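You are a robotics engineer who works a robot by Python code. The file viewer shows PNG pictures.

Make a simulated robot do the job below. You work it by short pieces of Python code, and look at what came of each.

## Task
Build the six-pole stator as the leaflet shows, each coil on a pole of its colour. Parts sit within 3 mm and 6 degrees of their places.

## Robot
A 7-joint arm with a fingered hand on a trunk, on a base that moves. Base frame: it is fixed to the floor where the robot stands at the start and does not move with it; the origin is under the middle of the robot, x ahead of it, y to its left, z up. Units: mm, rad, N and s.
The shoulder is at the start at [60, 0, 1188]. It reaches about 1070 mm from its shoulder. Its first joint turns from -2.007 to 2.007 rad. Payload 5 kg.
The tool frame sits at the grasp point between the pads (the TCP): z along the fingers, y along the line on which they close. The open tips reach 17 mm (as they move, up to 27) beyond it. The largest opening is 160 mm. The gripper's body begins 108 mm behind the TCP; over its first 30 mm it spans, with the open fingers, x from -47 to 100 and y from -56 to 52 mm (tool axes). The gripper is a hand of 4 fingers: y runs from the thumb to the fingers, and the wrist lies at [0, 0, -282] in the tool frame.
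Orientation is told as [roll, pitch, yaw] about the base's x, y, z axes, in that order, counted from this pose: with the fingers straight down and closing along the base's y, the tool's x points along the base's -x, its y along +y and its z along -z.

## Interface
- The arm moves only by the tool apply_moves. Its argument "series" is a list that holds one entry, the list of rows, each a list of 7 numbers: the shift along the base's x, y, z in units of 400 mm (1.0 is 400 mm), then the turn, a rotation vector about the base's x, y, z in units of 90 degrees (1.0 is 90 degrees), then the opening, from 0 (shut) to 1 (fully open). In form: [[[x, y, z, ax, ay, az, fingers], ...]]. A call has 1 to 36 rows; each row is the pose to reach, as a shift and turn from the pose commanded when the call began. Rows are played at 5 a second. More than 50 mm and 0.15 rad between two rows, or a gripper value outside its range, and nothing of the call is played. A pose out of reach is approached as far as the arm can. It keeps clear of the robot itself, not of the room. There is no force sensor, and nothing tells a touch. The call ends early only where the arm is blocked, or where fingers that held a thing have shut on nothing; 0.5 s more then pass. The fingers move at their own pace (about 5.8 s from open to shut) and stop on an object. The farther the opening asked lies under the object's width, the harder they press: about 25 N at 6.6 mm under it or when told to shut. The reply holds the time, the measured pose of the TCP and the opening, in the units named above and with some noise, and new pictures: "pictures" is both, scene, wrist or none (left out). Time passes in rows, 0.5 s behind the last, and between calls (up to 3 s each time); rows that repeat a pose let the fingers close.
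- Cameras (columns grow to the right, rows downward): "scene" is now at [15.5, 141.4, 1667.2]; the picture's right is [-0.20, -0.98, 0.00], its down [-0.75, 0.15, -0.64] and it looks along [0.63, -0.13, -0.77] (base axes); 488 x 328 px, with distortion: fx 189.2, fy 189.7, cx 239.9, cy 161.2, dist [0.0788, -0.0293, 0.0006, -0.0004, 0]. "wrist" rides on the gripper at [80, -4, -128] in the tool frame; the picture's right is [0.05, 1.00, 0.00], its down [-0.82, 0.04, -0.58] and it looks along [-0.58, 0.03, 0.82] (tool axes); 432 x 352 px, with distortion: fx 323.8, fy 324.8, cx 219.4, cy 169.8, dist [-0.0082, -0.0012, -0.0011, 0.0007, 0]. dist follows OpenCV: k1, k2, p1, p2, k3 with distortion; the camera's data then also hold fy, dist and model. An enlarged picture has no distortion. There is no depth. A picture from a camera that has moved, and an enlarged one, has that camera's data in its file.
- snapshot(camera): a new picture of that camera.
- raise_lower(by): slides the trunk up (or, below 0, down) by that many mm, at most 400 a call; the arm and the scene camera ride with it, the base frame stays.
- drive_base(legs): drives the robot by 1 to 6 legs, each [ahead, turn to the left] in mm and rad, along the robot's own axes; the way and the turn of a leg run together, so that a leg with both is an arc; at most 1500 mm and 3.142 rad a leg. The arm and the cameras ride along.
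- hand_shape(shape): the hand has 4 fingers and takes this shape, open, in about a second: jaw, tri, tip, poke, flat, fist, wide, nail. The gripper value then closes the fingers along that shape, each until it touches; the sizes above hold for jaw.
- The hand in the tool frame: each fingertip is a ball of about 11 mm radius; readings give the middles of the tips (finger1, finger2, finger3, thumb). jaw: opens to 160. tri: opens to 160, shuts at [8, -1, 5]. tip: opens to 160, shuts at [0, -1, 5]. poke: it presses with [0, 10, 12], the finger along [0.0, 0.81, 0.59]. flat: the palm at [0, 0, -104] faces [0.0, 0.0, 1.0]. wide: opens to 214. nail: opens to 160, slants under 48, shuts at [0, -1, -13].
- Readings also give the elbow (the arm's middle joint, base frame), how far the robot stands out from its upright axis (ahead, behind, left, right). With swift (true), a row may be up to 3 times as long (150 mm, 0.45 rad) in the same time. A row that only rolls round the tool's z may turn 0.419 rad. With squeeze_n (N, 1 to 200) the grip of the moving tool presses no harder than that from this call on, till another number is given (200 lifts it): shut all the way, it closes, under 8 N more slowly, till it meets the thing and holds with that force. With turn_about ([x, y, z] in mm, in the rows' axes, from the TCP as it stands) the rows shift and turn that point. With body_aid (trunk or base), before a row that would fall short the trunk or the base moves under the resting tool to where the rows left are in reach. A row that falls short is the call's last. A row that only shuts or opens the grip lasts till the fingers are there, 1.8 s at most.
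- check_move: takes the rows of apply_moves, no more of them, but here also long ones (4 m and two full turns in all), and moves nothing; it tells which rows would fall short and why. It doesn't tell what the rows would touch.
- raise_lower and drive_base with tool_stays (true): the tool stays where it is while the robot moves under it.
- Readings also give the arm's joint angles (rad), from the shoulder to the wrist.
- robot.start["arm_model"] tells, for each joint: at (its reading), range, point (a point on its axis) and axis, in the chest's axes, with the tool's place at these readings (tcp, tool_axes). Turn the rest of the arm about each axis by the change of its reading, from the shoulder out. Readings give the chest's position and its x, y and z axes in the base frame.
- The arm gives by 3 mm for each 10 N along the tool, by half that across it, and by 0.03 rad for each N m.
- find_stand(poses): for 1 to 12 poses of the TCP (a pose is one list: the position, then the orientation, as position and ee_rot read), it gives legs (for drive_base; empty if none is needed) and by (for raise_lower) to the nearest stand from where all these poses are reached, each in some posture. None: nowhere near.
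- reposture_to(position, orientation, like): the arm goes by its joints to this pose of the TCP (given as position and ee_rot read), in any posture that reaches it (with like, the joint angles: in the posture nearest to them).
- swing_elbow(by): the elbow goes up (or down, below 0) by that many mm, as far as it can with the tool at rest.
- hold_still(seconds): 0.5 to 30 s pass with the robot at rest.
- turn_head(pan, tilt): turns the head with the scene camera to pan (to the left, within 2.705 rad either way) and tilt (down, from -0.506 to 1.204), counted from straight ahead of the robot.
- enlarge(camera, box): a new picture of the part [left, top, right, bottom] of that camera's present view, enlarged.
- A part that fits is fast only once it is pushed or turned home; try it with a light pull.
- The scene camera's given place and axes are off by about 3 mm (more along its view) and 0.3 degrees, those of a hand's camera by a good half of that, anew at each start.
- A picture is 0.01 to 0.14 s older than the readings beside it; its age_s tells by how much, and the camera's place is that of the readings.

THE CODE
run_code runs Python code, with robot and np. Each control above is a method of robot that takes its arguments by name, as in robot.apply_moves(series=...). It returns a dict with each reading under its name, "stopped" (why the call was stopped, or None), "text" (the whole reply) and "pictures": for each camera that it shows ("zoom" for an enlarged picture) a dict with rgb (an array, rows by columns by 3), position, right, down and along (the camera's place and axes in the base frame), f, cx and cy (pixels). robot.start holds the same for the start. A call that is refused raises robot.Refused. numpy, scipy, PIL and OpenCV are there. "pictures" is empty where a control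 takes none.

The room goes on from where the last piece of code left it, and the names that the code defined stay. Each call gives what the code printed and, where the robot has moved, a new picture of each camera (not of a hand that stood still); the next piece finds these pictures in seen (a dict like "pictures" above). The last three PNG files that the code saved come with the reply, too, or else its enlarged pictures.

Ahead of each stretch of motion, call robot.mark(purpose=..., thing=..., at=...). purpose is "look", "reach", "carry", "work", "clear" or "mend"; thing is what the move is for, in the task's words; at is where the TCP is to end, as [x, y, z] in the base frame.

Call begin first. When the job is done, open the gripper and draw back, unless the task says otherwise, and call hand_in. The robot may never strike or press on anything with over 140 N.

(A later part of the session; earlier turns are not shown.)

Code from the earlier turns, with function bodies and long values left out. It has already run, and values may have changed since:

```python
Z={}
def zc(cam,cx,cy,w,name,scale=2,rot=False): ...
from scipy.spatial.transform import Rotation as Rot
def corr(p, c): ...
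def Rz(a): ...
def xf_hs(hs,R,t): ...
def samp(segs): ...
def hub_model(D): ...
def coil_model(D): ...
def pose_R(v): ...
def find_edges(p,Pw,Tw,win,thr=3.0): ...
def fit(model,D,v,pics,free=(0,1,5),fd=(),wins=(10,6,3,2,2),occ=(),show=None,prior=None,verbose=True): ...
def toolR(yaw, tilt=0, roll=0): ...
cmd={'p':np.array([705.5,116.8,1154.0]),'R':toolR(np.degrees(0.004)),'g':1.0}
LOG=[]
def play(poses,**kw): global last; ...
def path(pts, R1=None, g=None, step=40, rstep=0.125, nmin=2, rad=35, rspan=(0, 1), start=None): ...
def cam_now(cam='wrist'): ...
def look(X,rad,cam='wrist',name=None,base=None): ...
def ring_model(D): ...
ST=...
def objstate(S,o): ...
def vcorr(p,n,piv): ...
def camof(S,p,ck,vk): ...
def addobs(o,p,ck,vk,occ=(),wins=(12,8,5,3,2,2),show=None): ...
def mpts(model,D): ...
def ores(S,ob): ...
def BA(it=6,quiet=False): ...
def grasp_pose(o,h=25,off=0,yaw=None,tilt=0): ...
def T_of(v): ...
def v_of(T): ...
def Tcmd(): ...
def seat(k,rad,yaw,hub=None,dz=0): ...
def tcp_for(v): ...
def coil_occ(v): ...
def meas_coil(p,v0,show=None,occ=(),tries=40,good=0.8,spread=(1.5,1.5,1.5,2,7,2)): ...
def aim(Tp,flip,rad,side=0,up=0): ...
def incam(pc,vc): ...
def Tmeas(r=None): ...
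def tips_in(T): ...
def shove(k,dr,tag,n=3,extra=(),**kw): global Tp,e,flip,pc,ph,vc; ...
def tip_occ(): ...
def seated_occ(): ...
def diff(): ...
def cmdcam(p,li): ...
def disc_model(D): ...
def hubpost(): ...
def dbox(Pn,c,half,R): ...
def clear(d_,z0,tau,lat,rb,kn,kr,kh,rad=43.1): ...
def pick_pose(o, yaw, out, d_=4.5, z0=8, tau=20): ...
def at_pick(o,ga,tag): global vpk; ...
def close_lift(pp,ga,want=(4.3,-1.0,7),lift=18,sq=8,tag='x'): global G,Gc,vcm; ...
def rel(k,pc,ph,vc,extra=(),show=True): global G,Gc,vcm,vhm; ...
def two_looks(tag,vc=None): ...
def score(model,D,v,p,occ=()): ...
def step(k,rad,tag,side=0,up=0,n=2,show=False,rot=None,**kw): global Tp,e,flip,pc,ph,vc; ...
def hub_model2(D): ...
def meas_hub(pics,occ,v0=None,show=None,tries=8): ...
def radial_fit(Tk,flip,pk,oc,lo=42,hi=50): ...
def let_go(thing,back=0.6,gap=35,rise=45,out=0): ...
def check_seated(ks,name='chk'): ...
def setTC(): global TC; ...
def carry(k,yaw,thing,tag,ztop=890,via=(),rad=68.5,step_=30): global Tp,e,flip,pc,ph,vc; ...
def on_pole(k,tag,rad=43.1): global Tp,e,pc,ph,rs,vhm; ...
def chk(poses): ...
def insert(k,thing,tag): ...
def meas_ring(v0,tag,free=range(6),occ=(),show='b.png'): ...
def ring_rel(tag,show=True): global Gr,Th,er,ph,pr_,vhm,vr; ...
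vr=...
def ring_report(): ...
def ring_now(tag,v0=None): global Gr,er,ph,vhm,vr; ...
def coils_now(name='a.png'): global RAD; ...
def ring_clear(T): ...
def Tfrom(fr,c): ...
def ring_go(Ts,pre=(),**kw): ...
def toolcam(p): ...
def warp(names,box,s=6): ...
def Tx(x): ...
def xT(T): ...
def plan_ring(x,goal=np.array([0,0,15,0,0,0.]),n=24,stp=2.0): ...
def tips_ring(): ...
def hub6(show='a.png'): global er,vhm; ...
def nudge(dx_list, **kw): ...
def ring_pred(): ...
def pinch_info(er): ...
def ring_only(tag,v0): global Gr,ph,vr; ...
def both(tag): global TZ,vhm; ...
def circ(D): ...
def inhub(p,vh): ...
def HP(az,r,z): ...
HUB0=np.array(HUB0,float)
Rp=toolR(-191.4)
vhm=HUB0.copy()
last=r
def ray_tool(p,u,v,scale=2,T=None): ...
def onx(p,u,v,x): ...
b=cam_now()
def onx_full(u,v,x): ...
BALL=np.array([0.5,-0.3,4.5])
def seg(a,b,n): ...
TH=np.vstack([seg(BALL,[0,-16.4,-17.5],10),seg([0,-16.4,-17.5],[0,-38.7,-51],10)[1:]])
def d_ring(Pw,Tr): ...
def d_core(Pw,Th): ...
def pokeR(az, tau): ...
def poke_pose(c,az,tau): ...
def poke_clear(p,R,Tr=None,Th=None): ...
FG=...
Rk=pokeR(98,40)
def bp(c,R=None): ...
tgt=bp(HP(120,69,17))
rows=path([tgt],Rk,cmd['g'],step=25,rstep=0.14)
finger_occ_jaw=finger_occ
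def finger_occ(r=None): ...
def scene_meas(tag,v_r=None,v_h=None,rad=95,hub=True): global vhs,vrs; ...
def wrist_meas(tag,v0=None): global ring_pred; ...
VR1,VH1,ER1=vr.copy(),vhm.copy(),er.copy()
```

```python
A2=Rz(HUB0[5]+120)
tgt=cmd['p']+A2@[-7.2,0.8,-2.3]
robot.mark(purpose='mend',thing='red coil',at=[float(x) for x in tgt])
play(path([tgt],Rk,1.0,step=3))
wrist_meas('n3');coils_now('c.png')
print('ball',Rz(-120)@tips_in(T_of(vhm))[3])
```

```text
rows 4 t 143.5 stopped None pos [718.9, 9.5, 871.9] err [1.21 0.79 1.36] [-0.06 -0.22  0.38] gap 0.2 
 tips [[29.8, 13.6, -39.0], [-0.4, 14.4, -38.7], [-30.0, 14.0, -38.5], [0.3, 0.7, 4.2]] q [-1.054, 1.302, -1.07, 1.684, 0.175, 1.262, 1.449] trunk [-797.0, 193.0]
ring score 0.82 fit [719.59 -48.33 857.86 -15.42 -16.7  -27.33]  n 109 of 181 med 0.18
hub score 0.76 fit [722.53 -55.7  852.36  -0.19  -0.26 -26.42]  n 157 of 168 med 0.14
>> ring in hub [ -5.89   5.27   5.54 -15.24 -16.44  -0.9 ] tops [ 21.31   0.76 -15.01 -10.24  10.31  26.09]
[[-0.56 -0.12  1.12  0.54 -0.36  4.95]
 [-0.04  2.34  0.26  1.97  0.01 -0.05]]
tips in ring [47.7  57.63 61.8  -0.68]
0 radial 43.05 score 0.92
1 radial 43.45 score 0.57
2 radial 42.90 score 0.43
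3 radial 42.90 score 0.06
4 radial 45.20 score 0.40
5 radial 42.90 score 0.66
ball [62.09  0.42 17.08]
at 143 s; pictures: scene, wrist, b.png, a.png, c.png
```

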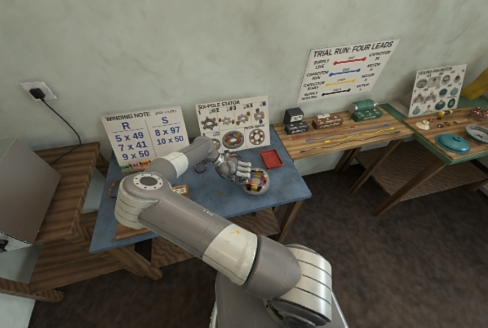

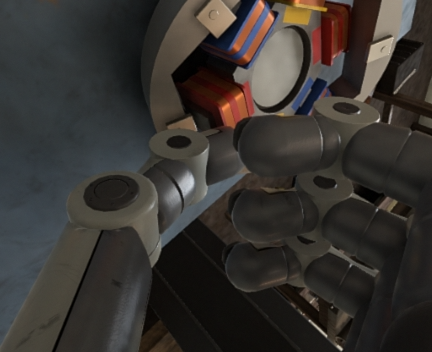

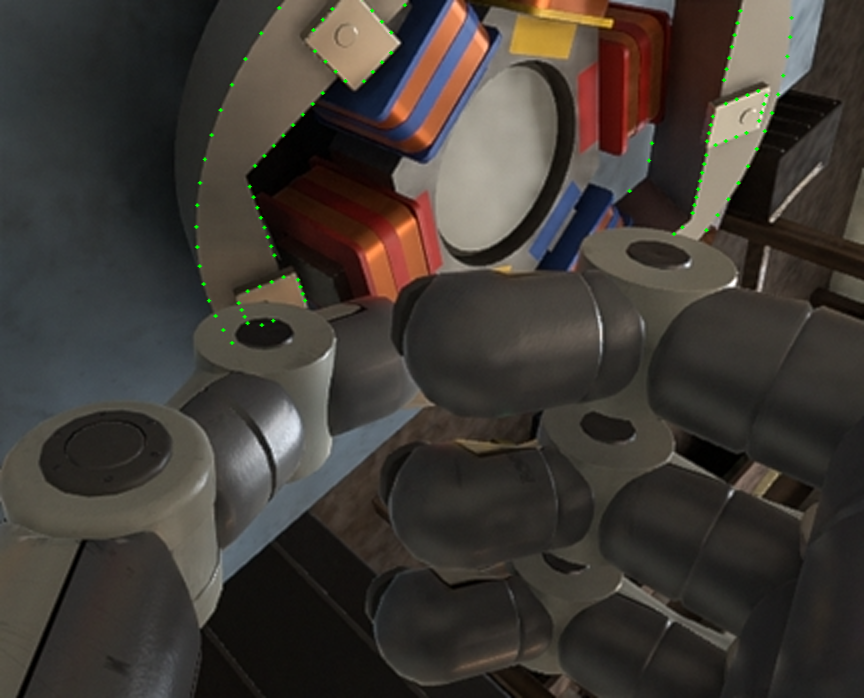

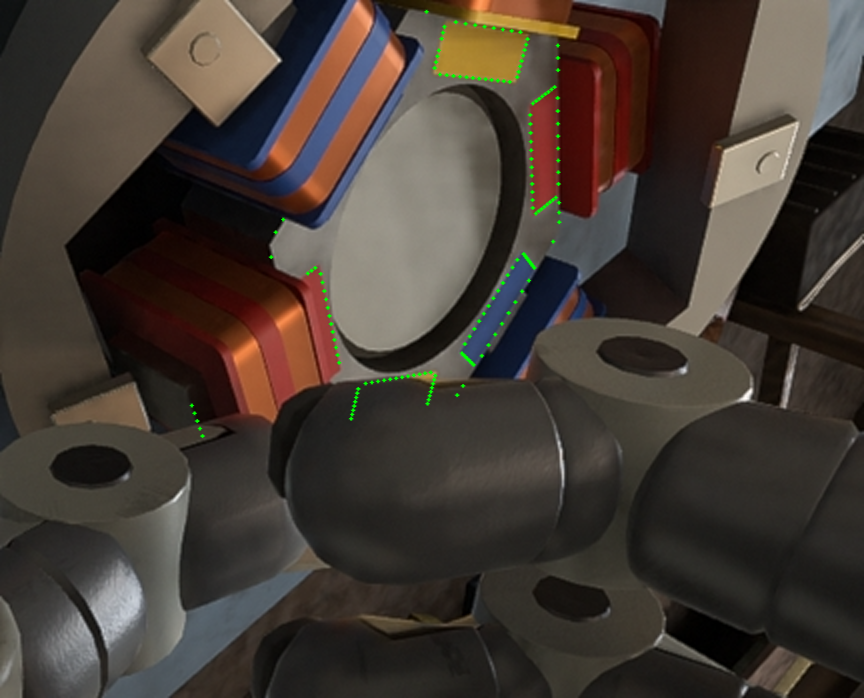

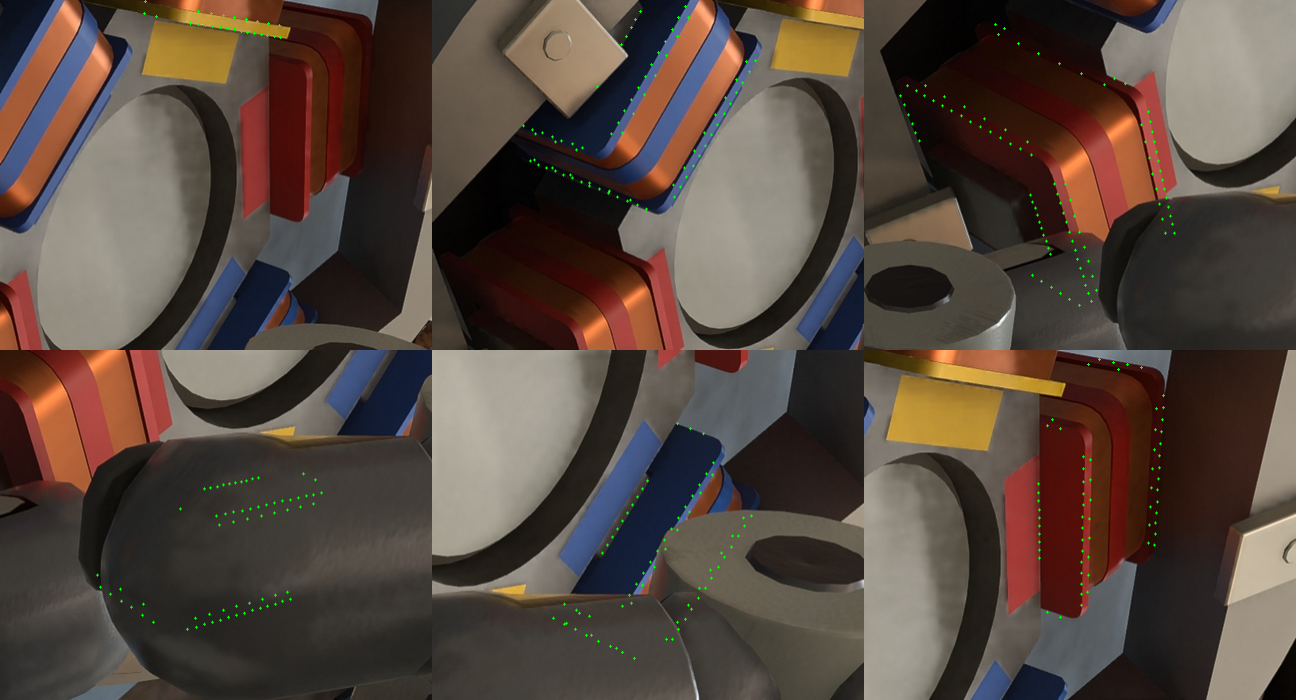

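```python
RAD[3]=43.05;RAD[2]=43.05
for az in (64,66,68,70):
    for r_ in np.arange(92,60,-0.5):
        c_=poke_clear(bp(HP(az,r_,-36.6)),Rk)
        if c_['th_ring']<0.3:break
    print(az,r_,c_)
tgt=bp(HP(68,83,-36.3))
rows=path([bp(HP(108,90,14)),bp(HP(76,102,-30)),tgt],Rk,1.0,step=20,rad=18)
for r_ in rows: print({k:float(v) for k,v in poke_clear(r_[0],r_[1]).items()})
if min(poke_clear(r_[0],r_[1])['th_ring'] for r_ in rows)>1.5 and chk([(r_[0],r_[1]) for r_ in rows]):
    robot.mark(purpose='mend',thing='ring',at=[float(x) for x in tgt])
    play(rows)
    wrist_meas('n4');scene_meas('n4',VR1,VH1,hub=False)
    T=Tmeas();print(poke_clear(T[:3,3],T[:3,:3]),Rz(-68)@tips_in(T_of(vhm))[3])
```

```text
64 78.5 {'th_ring': np.float64(0.2), 'i': 0, 'up': 59, 'th_core': np.float64(13.8), 'f_ring': np.float64(3.1), 'f_core': np.float64(5.0), 'table': np.float64(2.4)}
66 80.0 {'th_ring': np.float64(0.2), 'i': 0, 'up': 53, 'th_core': np.float64(15.0), 'f_ring': np.float64(4.6), 'f_core': np.float64(7.8), 'table': np.float64(2.4)}
68 81.0 {'th_ring': np.float64(0.2), 'i': 0, 'up': 47, 'th_core': np.float64(15.6), 'f_ring': np.float64(5.9), 'f_core': np.float64(10.5), 'table': np.float64(2.4)}
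70 81.5 {'th_ring': np.float64(0.0), 'i': 0, 'up': 43, 'th_core': np.float64(15.7), 'f_ring': np.float64(6.8), 'f_core': np.float64(10.4), 'table': np.float64(2.4)}
{'th_ring': 14.6, 'i': 0.0, 'up': -71.0, 'th_core': 3.1, 'f_ring': 51.6, 'f_core': 43.4, 'table': 53.6}
{'th_ring': 17.4, 'i': 0.0, 'up': -68.0, 'th_core': 11.1, 'f_ring': 54.5, 'f_core': 49.0, 'table': 53.3}
{'th_ring': 18.3, 'i': 0.0, 'up': -67.0, 'th_core': 19.6, 'f_ring': 55.7, 'f_core': 52.3, 'table': 50.0}
{'th_ring': 9.0, 'i': 0.0, 'up': -48.0, 'th_core': 24.3, 'f_ring': 47.9, 'f_core': 46.3, 'table': 39.9}
{'th_ring': 4.0, 'i': 0.0, 'up': -6.0, 'th_core': 29.3, 'f_ring': 38.8, 'f_core': 38.9, 'table': 28.1}
{'th_ring': 10.3, 'i': 0.0, 'up': 13.0, 'th_core': 30.6, 'f_ring': 30.8, 'f_core': 31.9, 'table': 16.8}
{'th_ring': 9.7, 'i': 0.0, 'up': 11.0, 'th_core': 27.3, 'f_ring': 19.6, 'f_core': 24.2, 'table': 7.9}
{'th_ring': 3.7, 'i': 0.0, 'up': 26.0, 'th_core': 20.8, 'f_ring': 11.0, 'f_core': 16.2, 'table': 4.1}
{'th_ring': 1.4, 'i': 0.0, 'up': 41.0, 'th_core': 17.5, 'f_ring': 6.9, 'f_core': 11.6, 'table': 2.7}
at 143 s; pictures: none, as the robot has not moved
```

```python
def pokeR2(az,tau,roll):
    ax=Rz(HUB0[5]+az)@[1,0,0];return Rot.from_rotvec(np.radians(roll)*ax).as_matrix()@pokeR(az,tau)
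def tipped(az,deg):
    piv=HP(az,-33,-22);ax=Rz(HUB0[5]+az)@[0,-1,0];M=np.eye(4);M[:3,:3]=Rot.from_rotvec(np.radians(deg)*ax).as_matrix();M[:3,3]=piv-M[:3,:3]@piv;return M
M=tipped(70,4.7)
for laz,tau,roll in[(98,40,0),(92,45,0),(92,45,10),(88,46,12)]:
    R_=pokeR2(laz,tau,roll);print(laz,tau,roll,R_[:,0],{k:float(v) for k,v in poke_clear(bp(HP(72,74,-33),R_),R_,M@T_of(vr),M@T_of(vhm)).items()})
Rk2=pokeR2(92,45,10)
tgt=bp(HP(68,83,-36.6),Rk2)
rows=path([bp(HP(108,92,14)),bp(HP(76,103,-30),Rk2),tgt],Rk2,1.0,step=20,rad=18)
for r_ in rows: print({k:float(v) for k,v in poke_clear(r_[0],r_[1]).items()})
if min(poke_clear(r_[0],r_[1])['th_ring'] for r_ in rows)>1.0 and chk([(r_[0],r_[1]) for r_ in rows]):
    robot.mark(purpose='mend',thing='ring',at=[float(x) for x in tgt])
    play(rows);Rk=Rk2
    scene_meas('n4',VR1,VH1,hub=False);wrist_meas('n4')
    T=Tmeas();print(poke_clear(T[:3,3],T[:3,:3]),Rz(-68)@tips_in(T_of(vhm))[3])
```

```text
98 40 0 [ 0.95 -0.32  0.  ] {'th_ring': -0.2, 'i': 1.0, 'up': 63.0, 'th_core': 9.2, 'f_ring': 1.0, 'f_core': 4.6, 'table': 6.0}
92 45 0 [ 0.91 -0.41  0.  ] {'th_ring': 0.2, 'i': 1.0, 'up': 63.0, 'th_core': 9.2, 'f_ring': 2.8, 'f_core': 11.1, 'table': 6.0}
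92 45 10 [ 0.9  -0.41 -0.17] {'th_ring': 0.2, 'i': 1.0, 'up': 63.0, 'th_core': 9.2, 'f_ring': 2.1, 'f_core': 14.3, 'table': 6.0}
88 46 12 [ 0.86 -0.47 -0.21] {'th_ring': 0.3, 'i': 0.0, 'up': 69.0, 'th_core': 9.2, 'f_ring': 1.8, 'f_core': 15.7, 'table': 6.0}
{'th_ring': 14.7, 'i': 0.0, 'up': -71.0, 'th_core': 3.3, 'f_ring': 51.4, 'f_core': 43.3, 'table': 53.6}
{'th_ring': 17.7, 'i': 0.0, 'up': -68.0, 'th_core': 11.7, 'f_ring': 53.7, 'f_core': 48.9, 'table': 53.4}
{'th_ring': 19.3, 'i': 0.0, 'up': -67.0, 'th_core': 21.2, 'f_ring': 55.0, 'f_core': 52.8, 'table': 50.3}
{'th_ring': 10.4, 'i': 0.0, 'up': -46.0, 'th_core': 25.8, 'f_ring': 47.0, 'f_core': 48.6, 'table': 40.2}
{'th_ring': 5.3, 'i': 0.0, 'up': -6.0, 'th_core': 30.7, 'f_ring': 37.7, 'f_core': 42.4, 'table': 28.2}
{'th_ring': 11.5, 'i': 0.0, 'up': 13.0, 'th_core': 31.8, 'f_ring': 32.8, 'f_core': 38.5, 'table': 16.7}
{'th_ring': 10.4, 'i': 0.0, 'up': 11.0, 'th_core': 28.0, 'f_ring': 21.9, 'f_core': 32.6, 'table': 7.7}
{'th_ring': 4.0, 'i': 0.0, 'up': 27.0, 'th_core': 21.0, 'f_ring': 13.2, 'f_core': 22.4, 'table': 3.9}
{'th_ring': 1.6, 'i': 0.0, 'up': 42.0, 'th_core': 17.6, 'f_ring': 8.9, 'f_core': 17.3, 'table': 2.4}
every row is in reach
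fingertips at the last pose, as now bent (base frame): [[825.0, 3.0, 851.0], [798.0, 15.0, 856.0], [771.0, 28.0, 861.0], [783.0, -1.0, 817.0]]
rows 9 t 145.7 stopped None pos [787.1, 2.7, 819.7] err [1.72 0.53 0.67] [ 0.25 -0.46  0.11] gap 0.2 
 tips [[29.8, 13.6, -39.0], [-0.4, 14.4, -38.7], [-30.0, 14.0, -38.5], [0.3, 0.1, 4.4]] q [-0.714, 1.508, -0.983, 1.103, -0.063, 1.726, 1.36] trunk [-797.0, 193.0]
S ring score 0.97 fit [719.17 -48.66 858.02 -15.36 -16.48 -27.21]  n 293 of 289 med 0.09
ring score 1.0 fit [720.26 -47.07 856.75 -15.67 -16.64 -27.42]  n 11 of 11 med 0.0
hub score 0.25 fit [725.97 -60.39 848.31   0.89   6.05 -16.79]  n 10 of 27 med 0.02
>> ring in hub [-10.14  11.23   7.24 -15.28 -22.83 -11.52] tops [ 28.86   5.52 -16.1  -14.38   8.96  30.58]
[[ 6.01  1.22  5.88  4.04 -0.82 11.9 ]
 [-1.08  3.07  4.05  3.31 -1.04  2.73]]
tips in ring [-12.46   3.34  12.69 -62.46]
{'th_ring': np.float64(0.8), 'i': 0, 'up': 36, 'th_core': np.float64(18.6), 'f_ring': np.float64(10.4), 'f_core': np.float64(21.3), 'table': np.float64(3.0)} [ 85.12 -11.83 -28.48]
at 146 s; pictures: scene, wrist, g_n4.png, b.png, a.png
```

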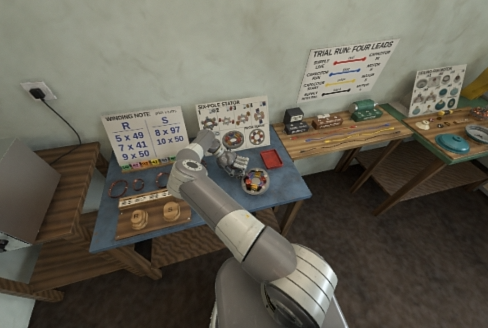

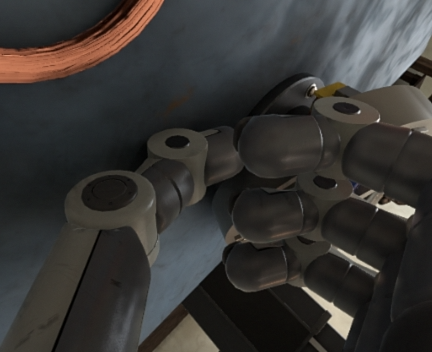

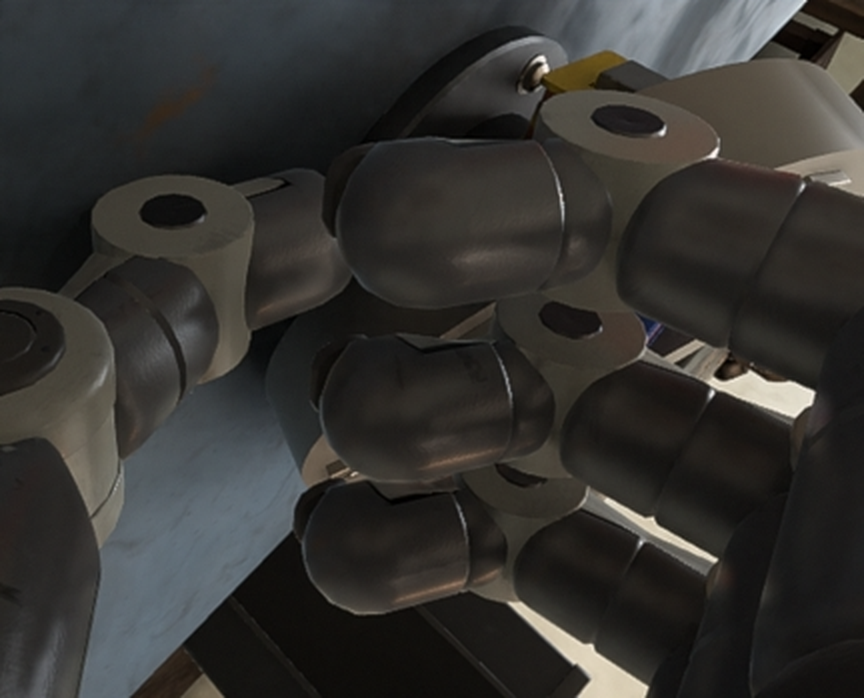

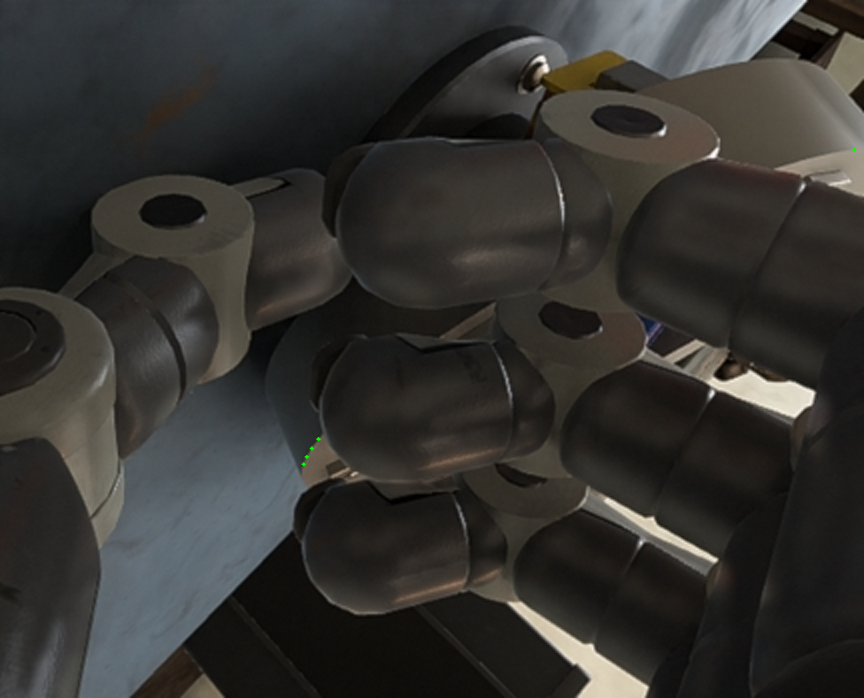

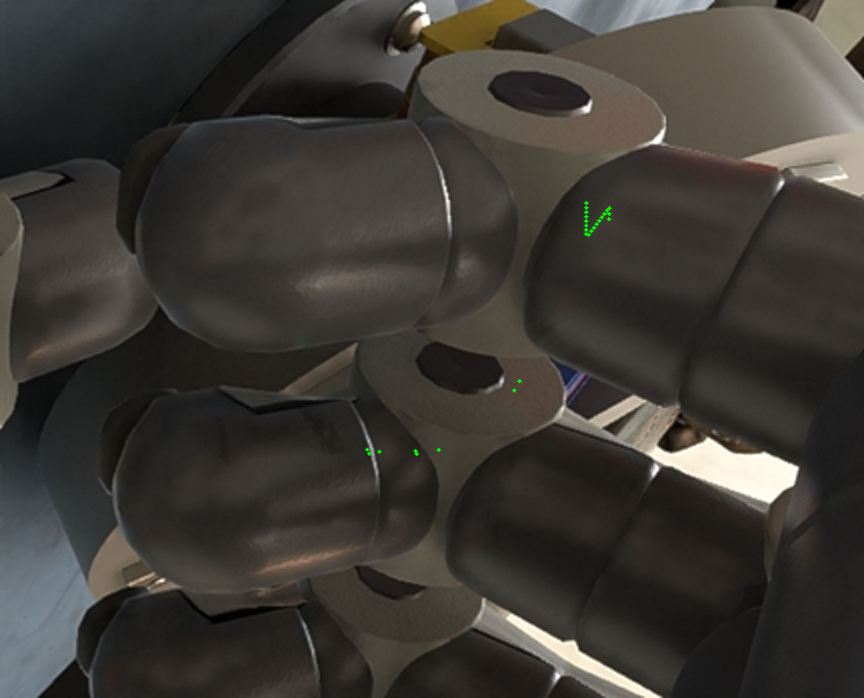

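```python
vr,vhm,er=vrs.copy(),HUB0.copy(),ER1.copy()
def build_core():
    Pn,T,sol=hub_model2(ST['HD']);Pn=[Pn];T=[T];sol=list(sol)
    Pm,Tm,s_=coil_model(ST['CD'])
    for j in range(6):
        Tk=T_of([0,0,-ST['HD'][2]/2-0.3,0,0,60*j])@T_of([RAD[j],0,0,0,0,0])
        Pn.append(Pm@Tk[:3,:3].T+Tk[:3,3]);T.append(Tm@Tk[:3,:3].T);sol+=[xf_hs(h,Tk[:3,:3],Tk[:3,3]) for h in s_]
    return np.vstack(Pn),np.vstack(T),sol
RAD.update({0:43.05,1:43.35,2:43.05,3:43.05,4:45.15,5:43.05});CORE=build_core()
def core_all(D): return CORE
def scene6(tag,v_r=None,v_h=None):
    global vr,vhm,er,vhs
    scene_meas(tag,vr if v_r is None else v_r,hub=False);vr=vrs.copy()
    q=corr(Z['s_'+tag],ST['cs']);oc=finger_occ()+[xf_hs(s_,pose_R(vr),vr[:3]) for s_ in ring_model(ST['RD'])[2]];best=(-1,None);rng=np.random.default_rng(1)
    c0=[vhm if v_h is None else v_h,v_of(T_of(vr)@np.linalg.inv(T_of(er))),HUB0]
    for i in range(9):
        v=np.array(c0[i%3],float)+(rng.normal(size=6) if i>2 else 0)
        try: v=fit(core_all,ST['HD'],v,[q],free=range(6),wins=(5,3,2,1.5),occ=oc,verbose=False)
        except Exception: continue
        sc=score(core_all,ST['HD'],v,q,oc)
        if sc>best[0]: best=(sc,v)
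    print('S core score',round(best[0],2),end=' ');v=fit(core_all,ST['HD'],best[1],[q],free=range(6),wins=(1.5,),occ=oc,show='sh.png')
    T=T_of(v);m=(T@[0,0,-13,1])[:3];d=m-q['position'];d/=np.linalg.norm(d);t=-((m-HUB0[:3])[:2]@d[:2])/(d[:2]@d[:2]);v=v.copy();v[:3]+=t*d*0.7
    vhm=v;er=v_of(np.linalg.inv(T_of(vhm))@T_of(vr));T=T_of(er)
    print('core',vhm,'\n>> ring in hub',er,'tops',np.array([(T@np.r_[Rz(60*j)@[56.4,0,0],1])[2] for j in range(6)]));print(ring_clear(T).T);pinch_info(er)
    if last['shape']=='poke':
        Tm=Tmeas();b_=tips_in(T_of(vr))[3];h_=tips_in(T_of(HUB0))[3]
        print({k:float(x) for k,x in poke_clear(Tm[:3,3],Tm[:3,:3]).items()},'ball in ring az %.1f r %.1f z %.1f'%(np.degrees(np.arctan2(b_[1],b_[0])),np.hypot(*b_[:2]),b_[2]),'in hub az %.1f r %.1f z %.1f'%(np.degrees(np.arctan2(h_[1],h_[0])),np.hypot(*h_[:2]),h_[2]))
scene6('n5')
```

```text
S ring score 0.96 fit [719.18 -48.66 858.   -15.36 -16.48 -27.21]  n 291 of 289 med 0.09
S core score 0.66 fit [720.81 -55.37 854.8    0.15   0.21 -26.39]  n 661 of 716 med 0.25
core [721.62 -55.67 853.53   0.15   0.21 -26.39] 
>> ring in hub [ -5.32   5.2    4.44 -15.5  -16.69  -0.83] tops [ 20.45  -0.42 -16.43 -11.56   9.31  25.32]
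[[-0.85 -0.54  0.65  0.2  -0.59  4.15]
 [ 0.24  2.5   1.37  1.5  -0.79 -0.12]]
 pair 0 beta 1.44 alpha 16.48 poles 113.61 coils 111.42 vs 112.89
 pair 1 beta -1.80 alpha -4.95 poles 113.67 coils 110.37 vs 112.89
 pair 2 beta -2.03 alpha -21.72 poles 112.19 coils 111.86 vs 112.89
{'th_ring': 3.1, 'i': 0.0, 'up': 37.0, 'th_core': 20.0, 'f_ring': 10.3, 'f_core': 17.9, 'table': 3.0} ball in ring az 72.3 r 87.3 z -29.3 in hub az 67.5 r 84.4 z -35.6
at 146 s; pictures: s_n5.png, sr.png, sh.png
```

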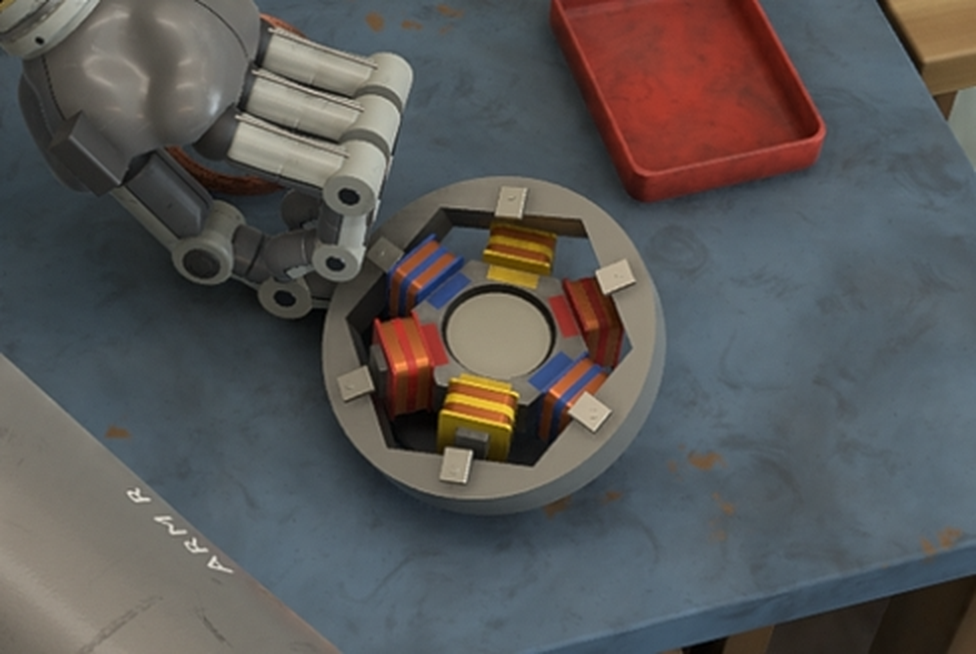

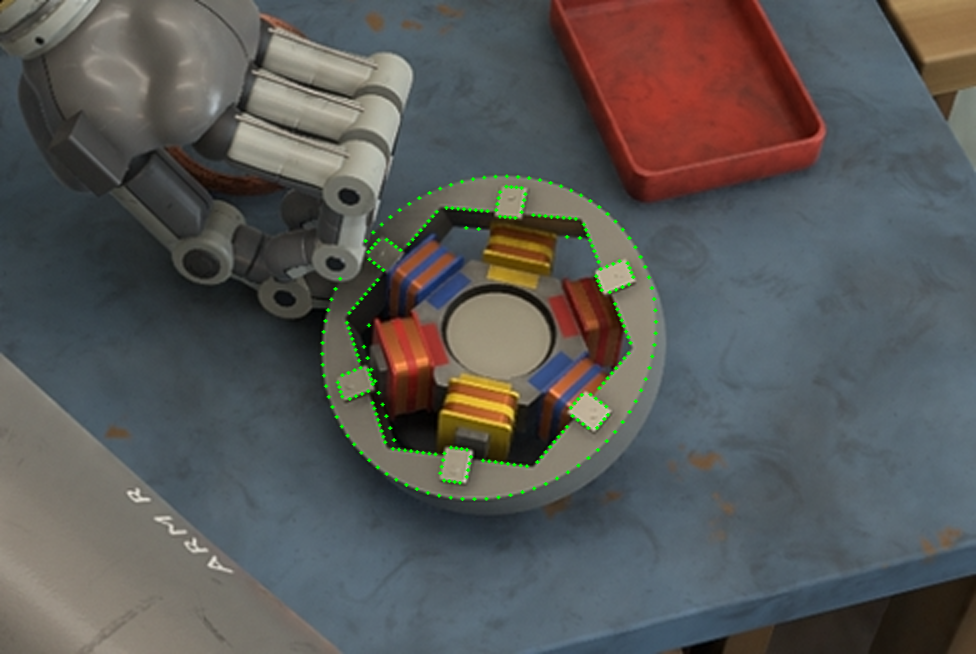

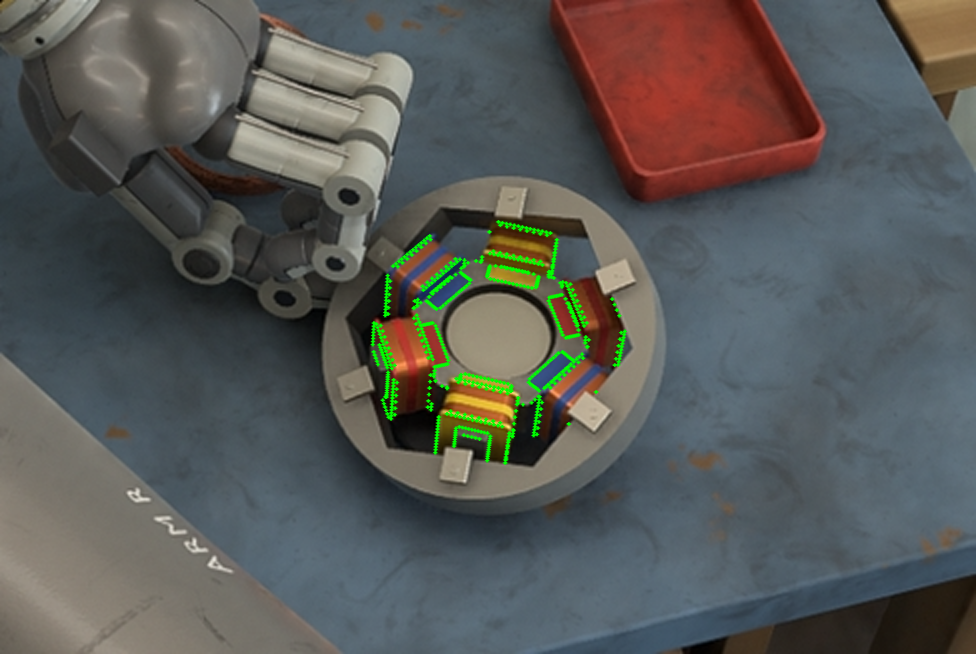

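```python
tgt=bp(HP(69,72,-28))
robot.mark(purpose='mend',thing='ring',at=[float(x) for x in tgt])
play(path([bp(HP(67,78,-38.3)),bp(HP(68,73,-35.5)),tgt],Rk,1.0,step=3.5,rad=3))
scene6('n6')
```

```text
rows 8 t 147.8 stopped None pos [776.9, 0.0, 825.1] err [ 0.59  4.2  -2.53] [ 0.42 -0.22  0.33] gap 0.2 
 tips [[29.8, 13.6, -39.0], [-0.4, 14.4, -38.7], [-30.0, 14.0, -38.5], [-0.3, -5.3, 6.2]] q [-0.737, 1.487, -0.983, 1.161, -0.052, 1.695, 1.354] trunk [-797.0, 193.0]
S ring score 0.99 fit [718.31 -49.68 858.36 -15.04 -16.25 -22.92]  n 279 of 275 med 0.09
S core score 0.71 fit [720.75 -56.09 854.69   0.28   0.2  -21.99]  n 723 of 745 med 0.24
core [721.43 -56.35 853.62   0.28   0.2  -21.99] 
>> ring in hub [ -5.41   5.03   4.69 -15.31 -16.45  -0.92] tops [ 20.48  -0.13 -15.92 -11.09   9.52  25.31]
[[-0.92 -0.49  0.66  0.32 -0.39  4.15]
 [ 0.17  2.32  1.3   1.67 -0.55 -0.02]]
 pair 0 beta 1.29 alpha 16.25 poles 113.63 coils 111.32 vs 112.89
 pair 1 beta -1.86 alpha -4.91 poles 113.67 coils 110.38 vs 112.89
 pair 2 beta -2.07 alpha -21.44 poles 112.31 coils 111.89 vs 112.89
{'th_ring': -6.1, 'i': 0.0, 'up': 52.0, 'th_core': 9.8, 'f_ring': 8.9, 'f_core': 15.1, 'table': 8.4} ball in ring az 73.7 r 80.7 z -29.9 in hub az 72.8 r 77.0 z -35.1
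at 148 s; pictures: scene, wrist, s_n6.png, sr.png, sh.png
```

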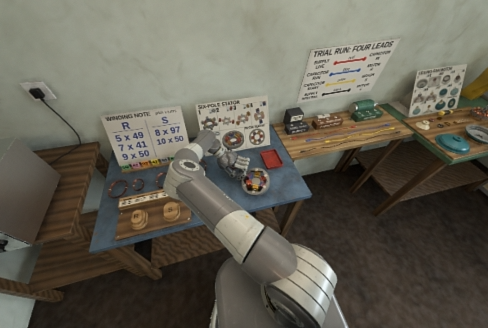

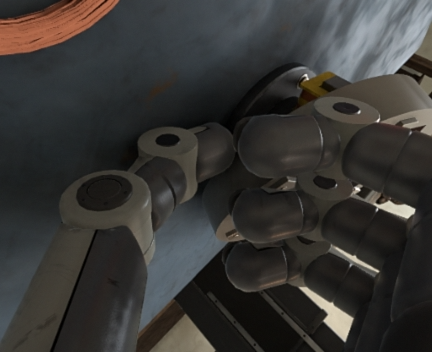

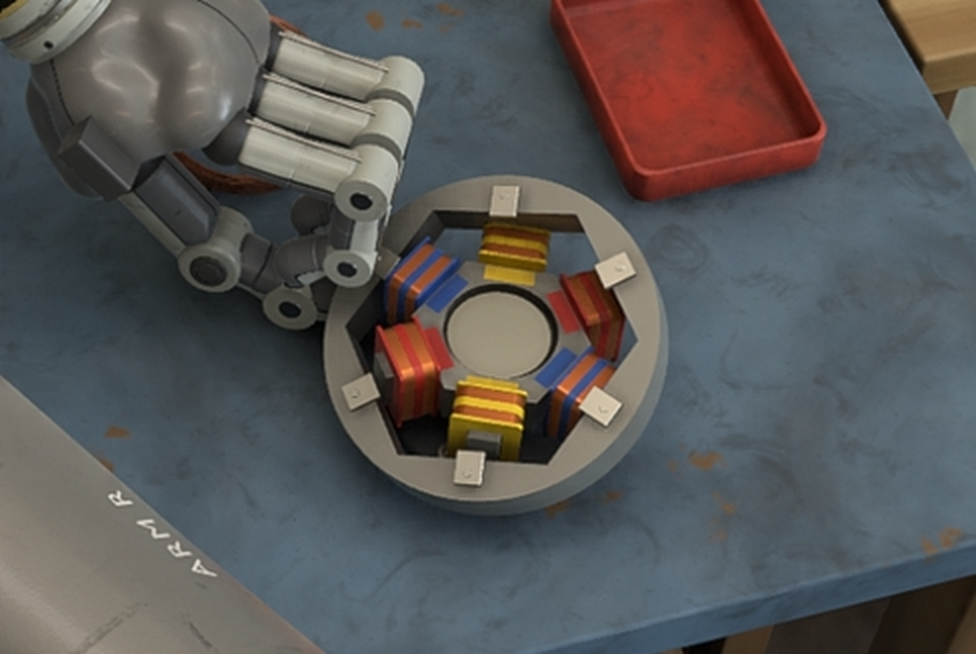

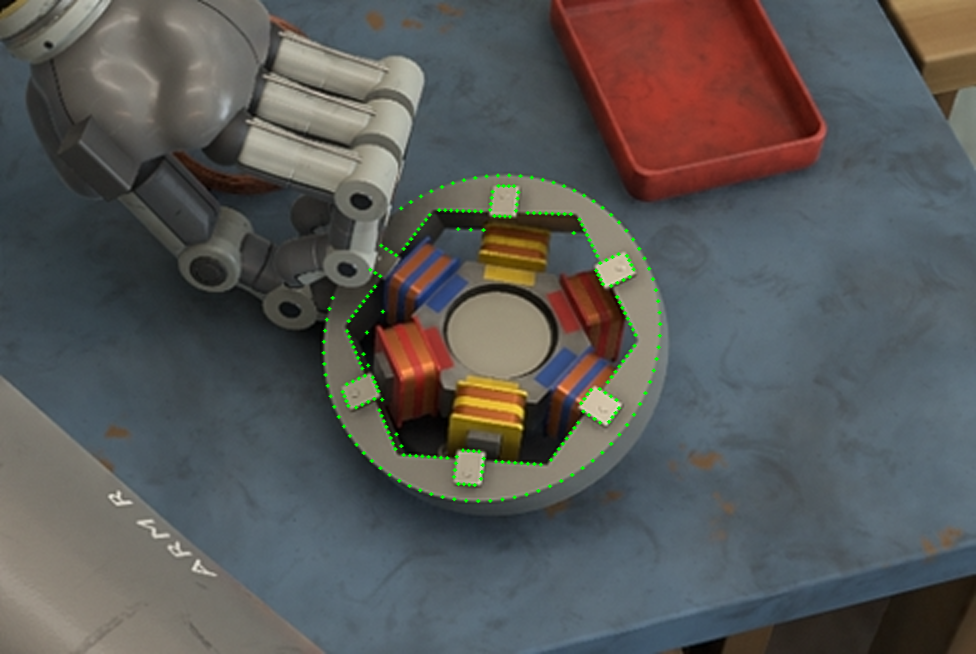

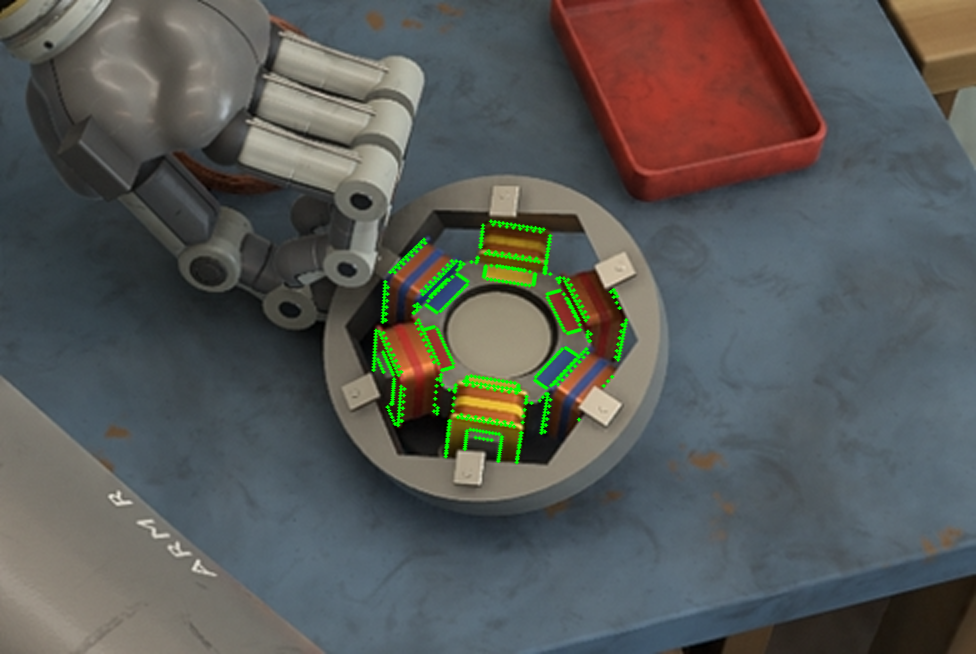

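```python
E0=np.array([1.72,0.53,0.67])
def force_est():
    e=LOG[-1][2]-E0;R=cmd['R'];et=R.T@e;F=-(R@(et/np.array([.15,.15,.3])));h_=tips_in(T_of(HUB0))[3];A=Rz(HUB0[5]+np.degrees(np.arctan2(h_[1],h_[0])))
    print('force on ring (rad,tan,up)',A.T@F,'thumb give',np.array(last['fingertips'][3])-BALL)
tgt=bp(HP(69.5,75,-21.5))
robot.mark(purpose='mend',thing='ring',at=[float(x) for x in tgt])
play(path([bp(HP(69.5,75,-25)),tgt],Rk,1.0,step=2.5,rad=2))
force_est();scene6('n7')
```

```text
rows 5 t 149.2 stopped None pos [779.8, 1.4, 829.2] err [ 1.72  3.09 -4.93] [ 0.47 -0.12  0.28] gap 0.2 
 tips [[29.8, 13.6, -39.0], [-0.4, 14.4, -38.7], [-30.0, 14.0, -38.5], [0.0, -0.6, 3.8]] q [-0.735, 1.48, -0.984, 1.155, -0.063, 1.709, 1.349] trunk [-797.0, 193.0]
force on ring (rad,tan,up) [-17.53 -13.31  31.81] thumb give [-0.5 -0.3 -0.7]
S ring score 0.93 fit [717.98 -50.64 860.62 -10.3  -18.38 -23.52]  n 294 of 294 med 0.12
S core score 0.68 fit [720.96 -56.7  856.59   4.7   -1.94 -21.68]  n 709 of 749 med 0.28
core [721.05 -56.73 856.47   4.7   -1.94 -21.68] 
>> ring in hub [ -4.96   4.86   3.94 -15.14 -16.49  -0.9 ] tops [ 19.76  -0.73 -16.55 -11.88   8.61  24.43]
[[-0.73 -1.03  0.33 -0.   -0.58  3.2 ]
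 [ 0.39  2.41  1.25  1.36 -1.46  0.  ]]
 pair 0 beta 1.29 alpha 16.29 poles 113.62 coils 111.32 vs 112.89
 pair 1 beta -1.81 alpha -4.75 poles 113.63 coils 110.28 vs 112.89
 pair 2 beta -2.07 alpha -21.30 poles 112.36 coils 111.90 vs 112.89
{'th_ring': -1.5, 'i': 0.0, 'up': 58.0, 'th_core': 12.8, 'f_ring': 7.1, 'f_core': 15.9, 'table': 12.5} ball in ring az 72.0 r 80.0 z -31.0 in hub az 70.8 r 78.9 z -26.1
at 149 s; pictures: scene, wrist, s_n7.png, sr.png, sh.png
```

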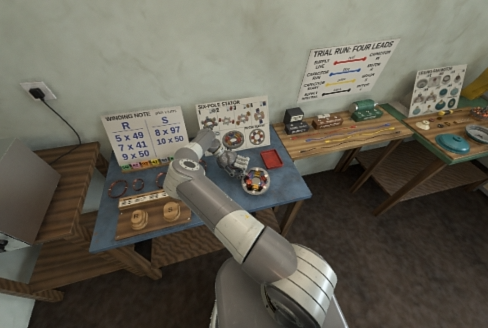

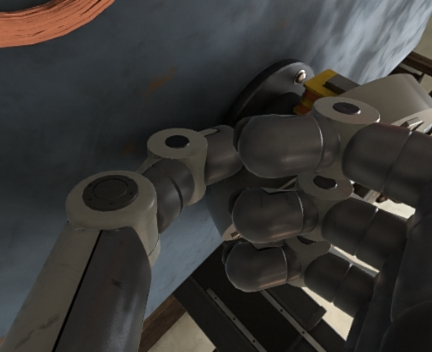

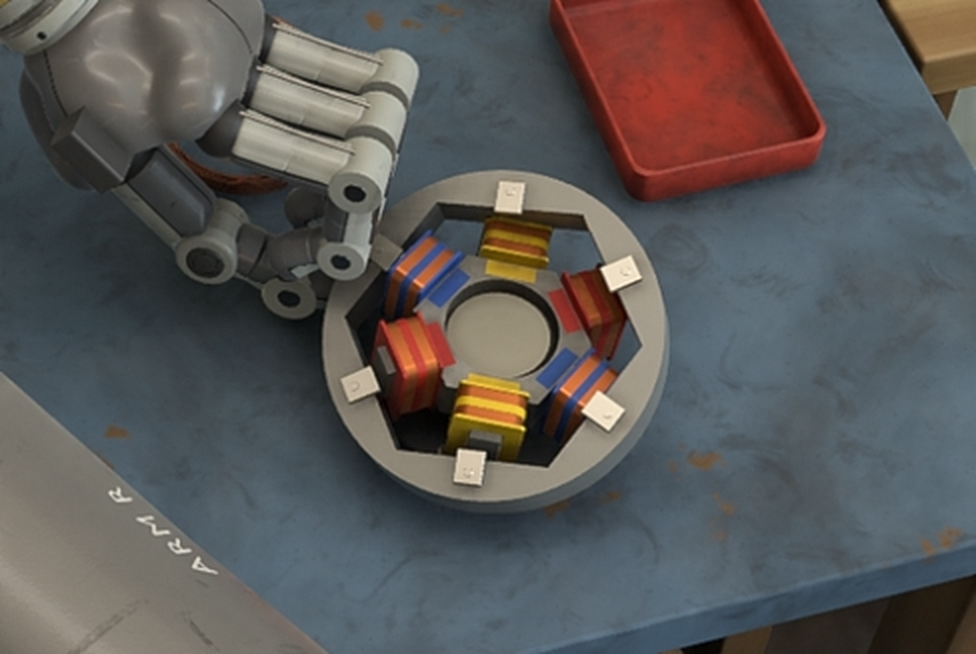

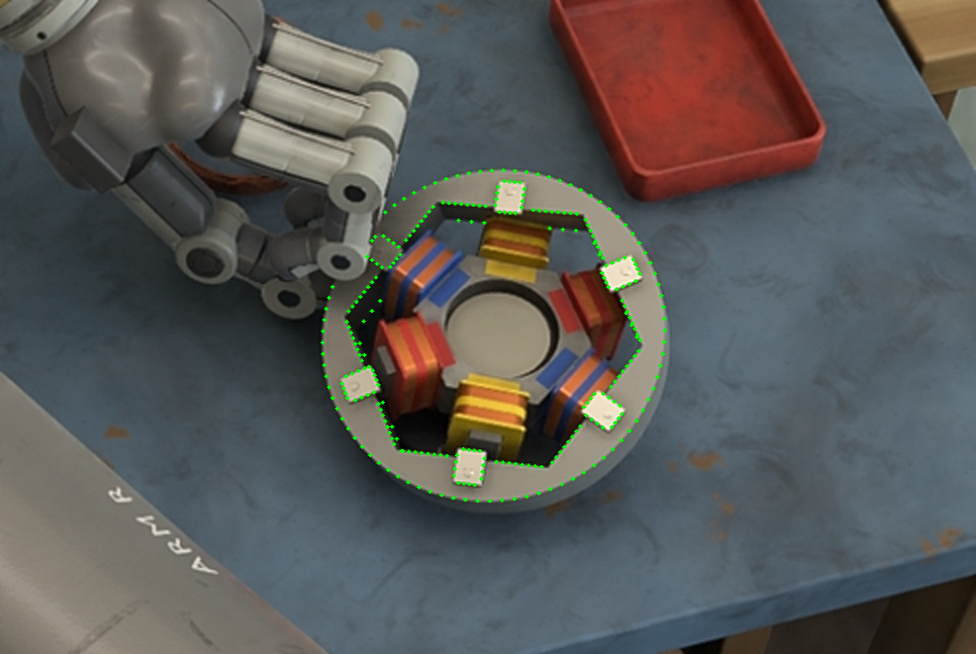

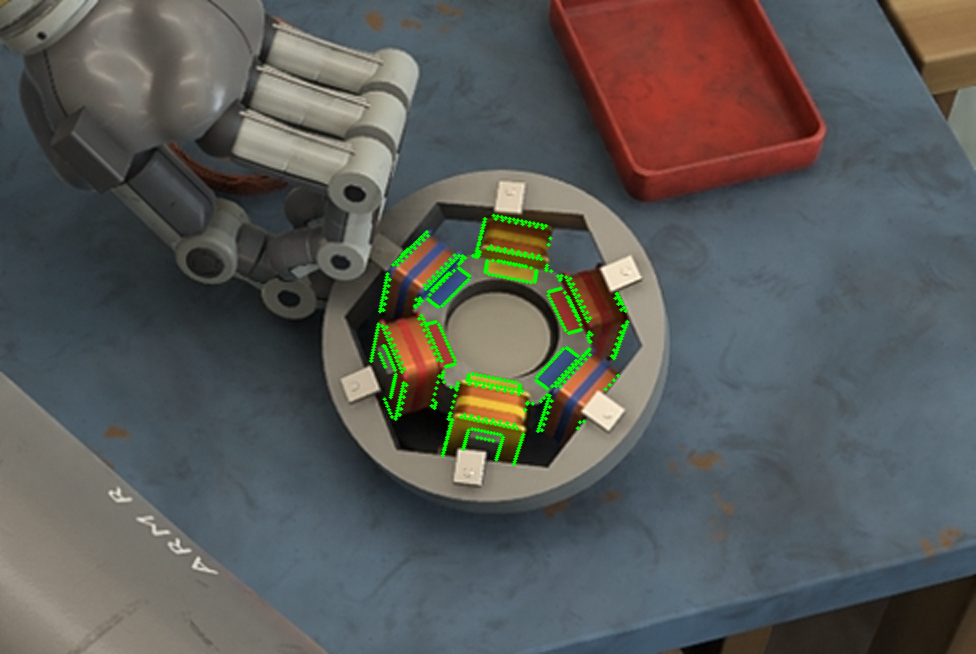

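```python
tgt=bp(HP(70,74.4,-19))
robot.mark(purpose='mend',thing='ring',at=[float(x) for x in tgt])
play(path([tgt],Rk,1.0,step=1.5))
force_est();scene6('n8')
```

```text
rows 2 t 149.8 stopped None pos [777.7, 3.2, 831.6] err [ 0.51  4.83 -5.03] [ 0.47 -0.12  0.28] gap 0.2 
 tips [[29.8, 13.6, -39.0], [-0.4, 14.4, -38.7], [-30.0, 14.0, -38.5], [0.0, -0.6, 3.8]] q [-0.738, 1.478, -0.984, 1.159, -0.063, 1.709, 1.347] trunk [-797.0, 193.0]
force on ring (rad,tan,up) [-19.67 -26.36  33.56] thumb give [-0.5 -0.3 -0.7]
S ring score 0.93 fit [717.42 -50.82 861.39  -9.87 -18.14 -23.2 ]  n 296 of 295 med 0.11
S core score 0.68 fit [720.56 -56.85 857.02   5.07  -1.73 -21.29]  n 698 of 742 med 0.29
core [720.89 -56.98 856.51   5.07  -1.73 -21.29] 
>> ring in hub [ -5.33   4.9    4.63 -15.07 -16.47  -0.94] tops [ 20.44   0.01 -15.8  -11.17   9.26  25.06]
[[-0.88 -0.36  0.57  0.27 -0.43  3.88]
 [ 0.24  2.27  1.25  1.6  -0.8   0.03]]
 pair 0 beta 1.23 alpha 16.28 poles 113.61 coils 111.29 vs 112.89
 pair 1 beta -1.85 alpha -4.70 poles 113.63 coils 110.27 vs 112.89
 pair 2 beta -2.11 alpha -21.24 poles 112.38 coils 111.92 vs 112.89
{'th_ring': -2.9, 'i': 0.0, 'up': 53.0, 'th_core': 12.1, 'f_ring': 8.7, 'f_core': 18.1, 'table': 14.9} ball in ring az 72.9 r 80.1 z -29.2 in hub az 72.8 r 78.7 z -23.7
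at 150 s; pictures: scene, wrist, s_n8.png, sr.png, sh.png
```

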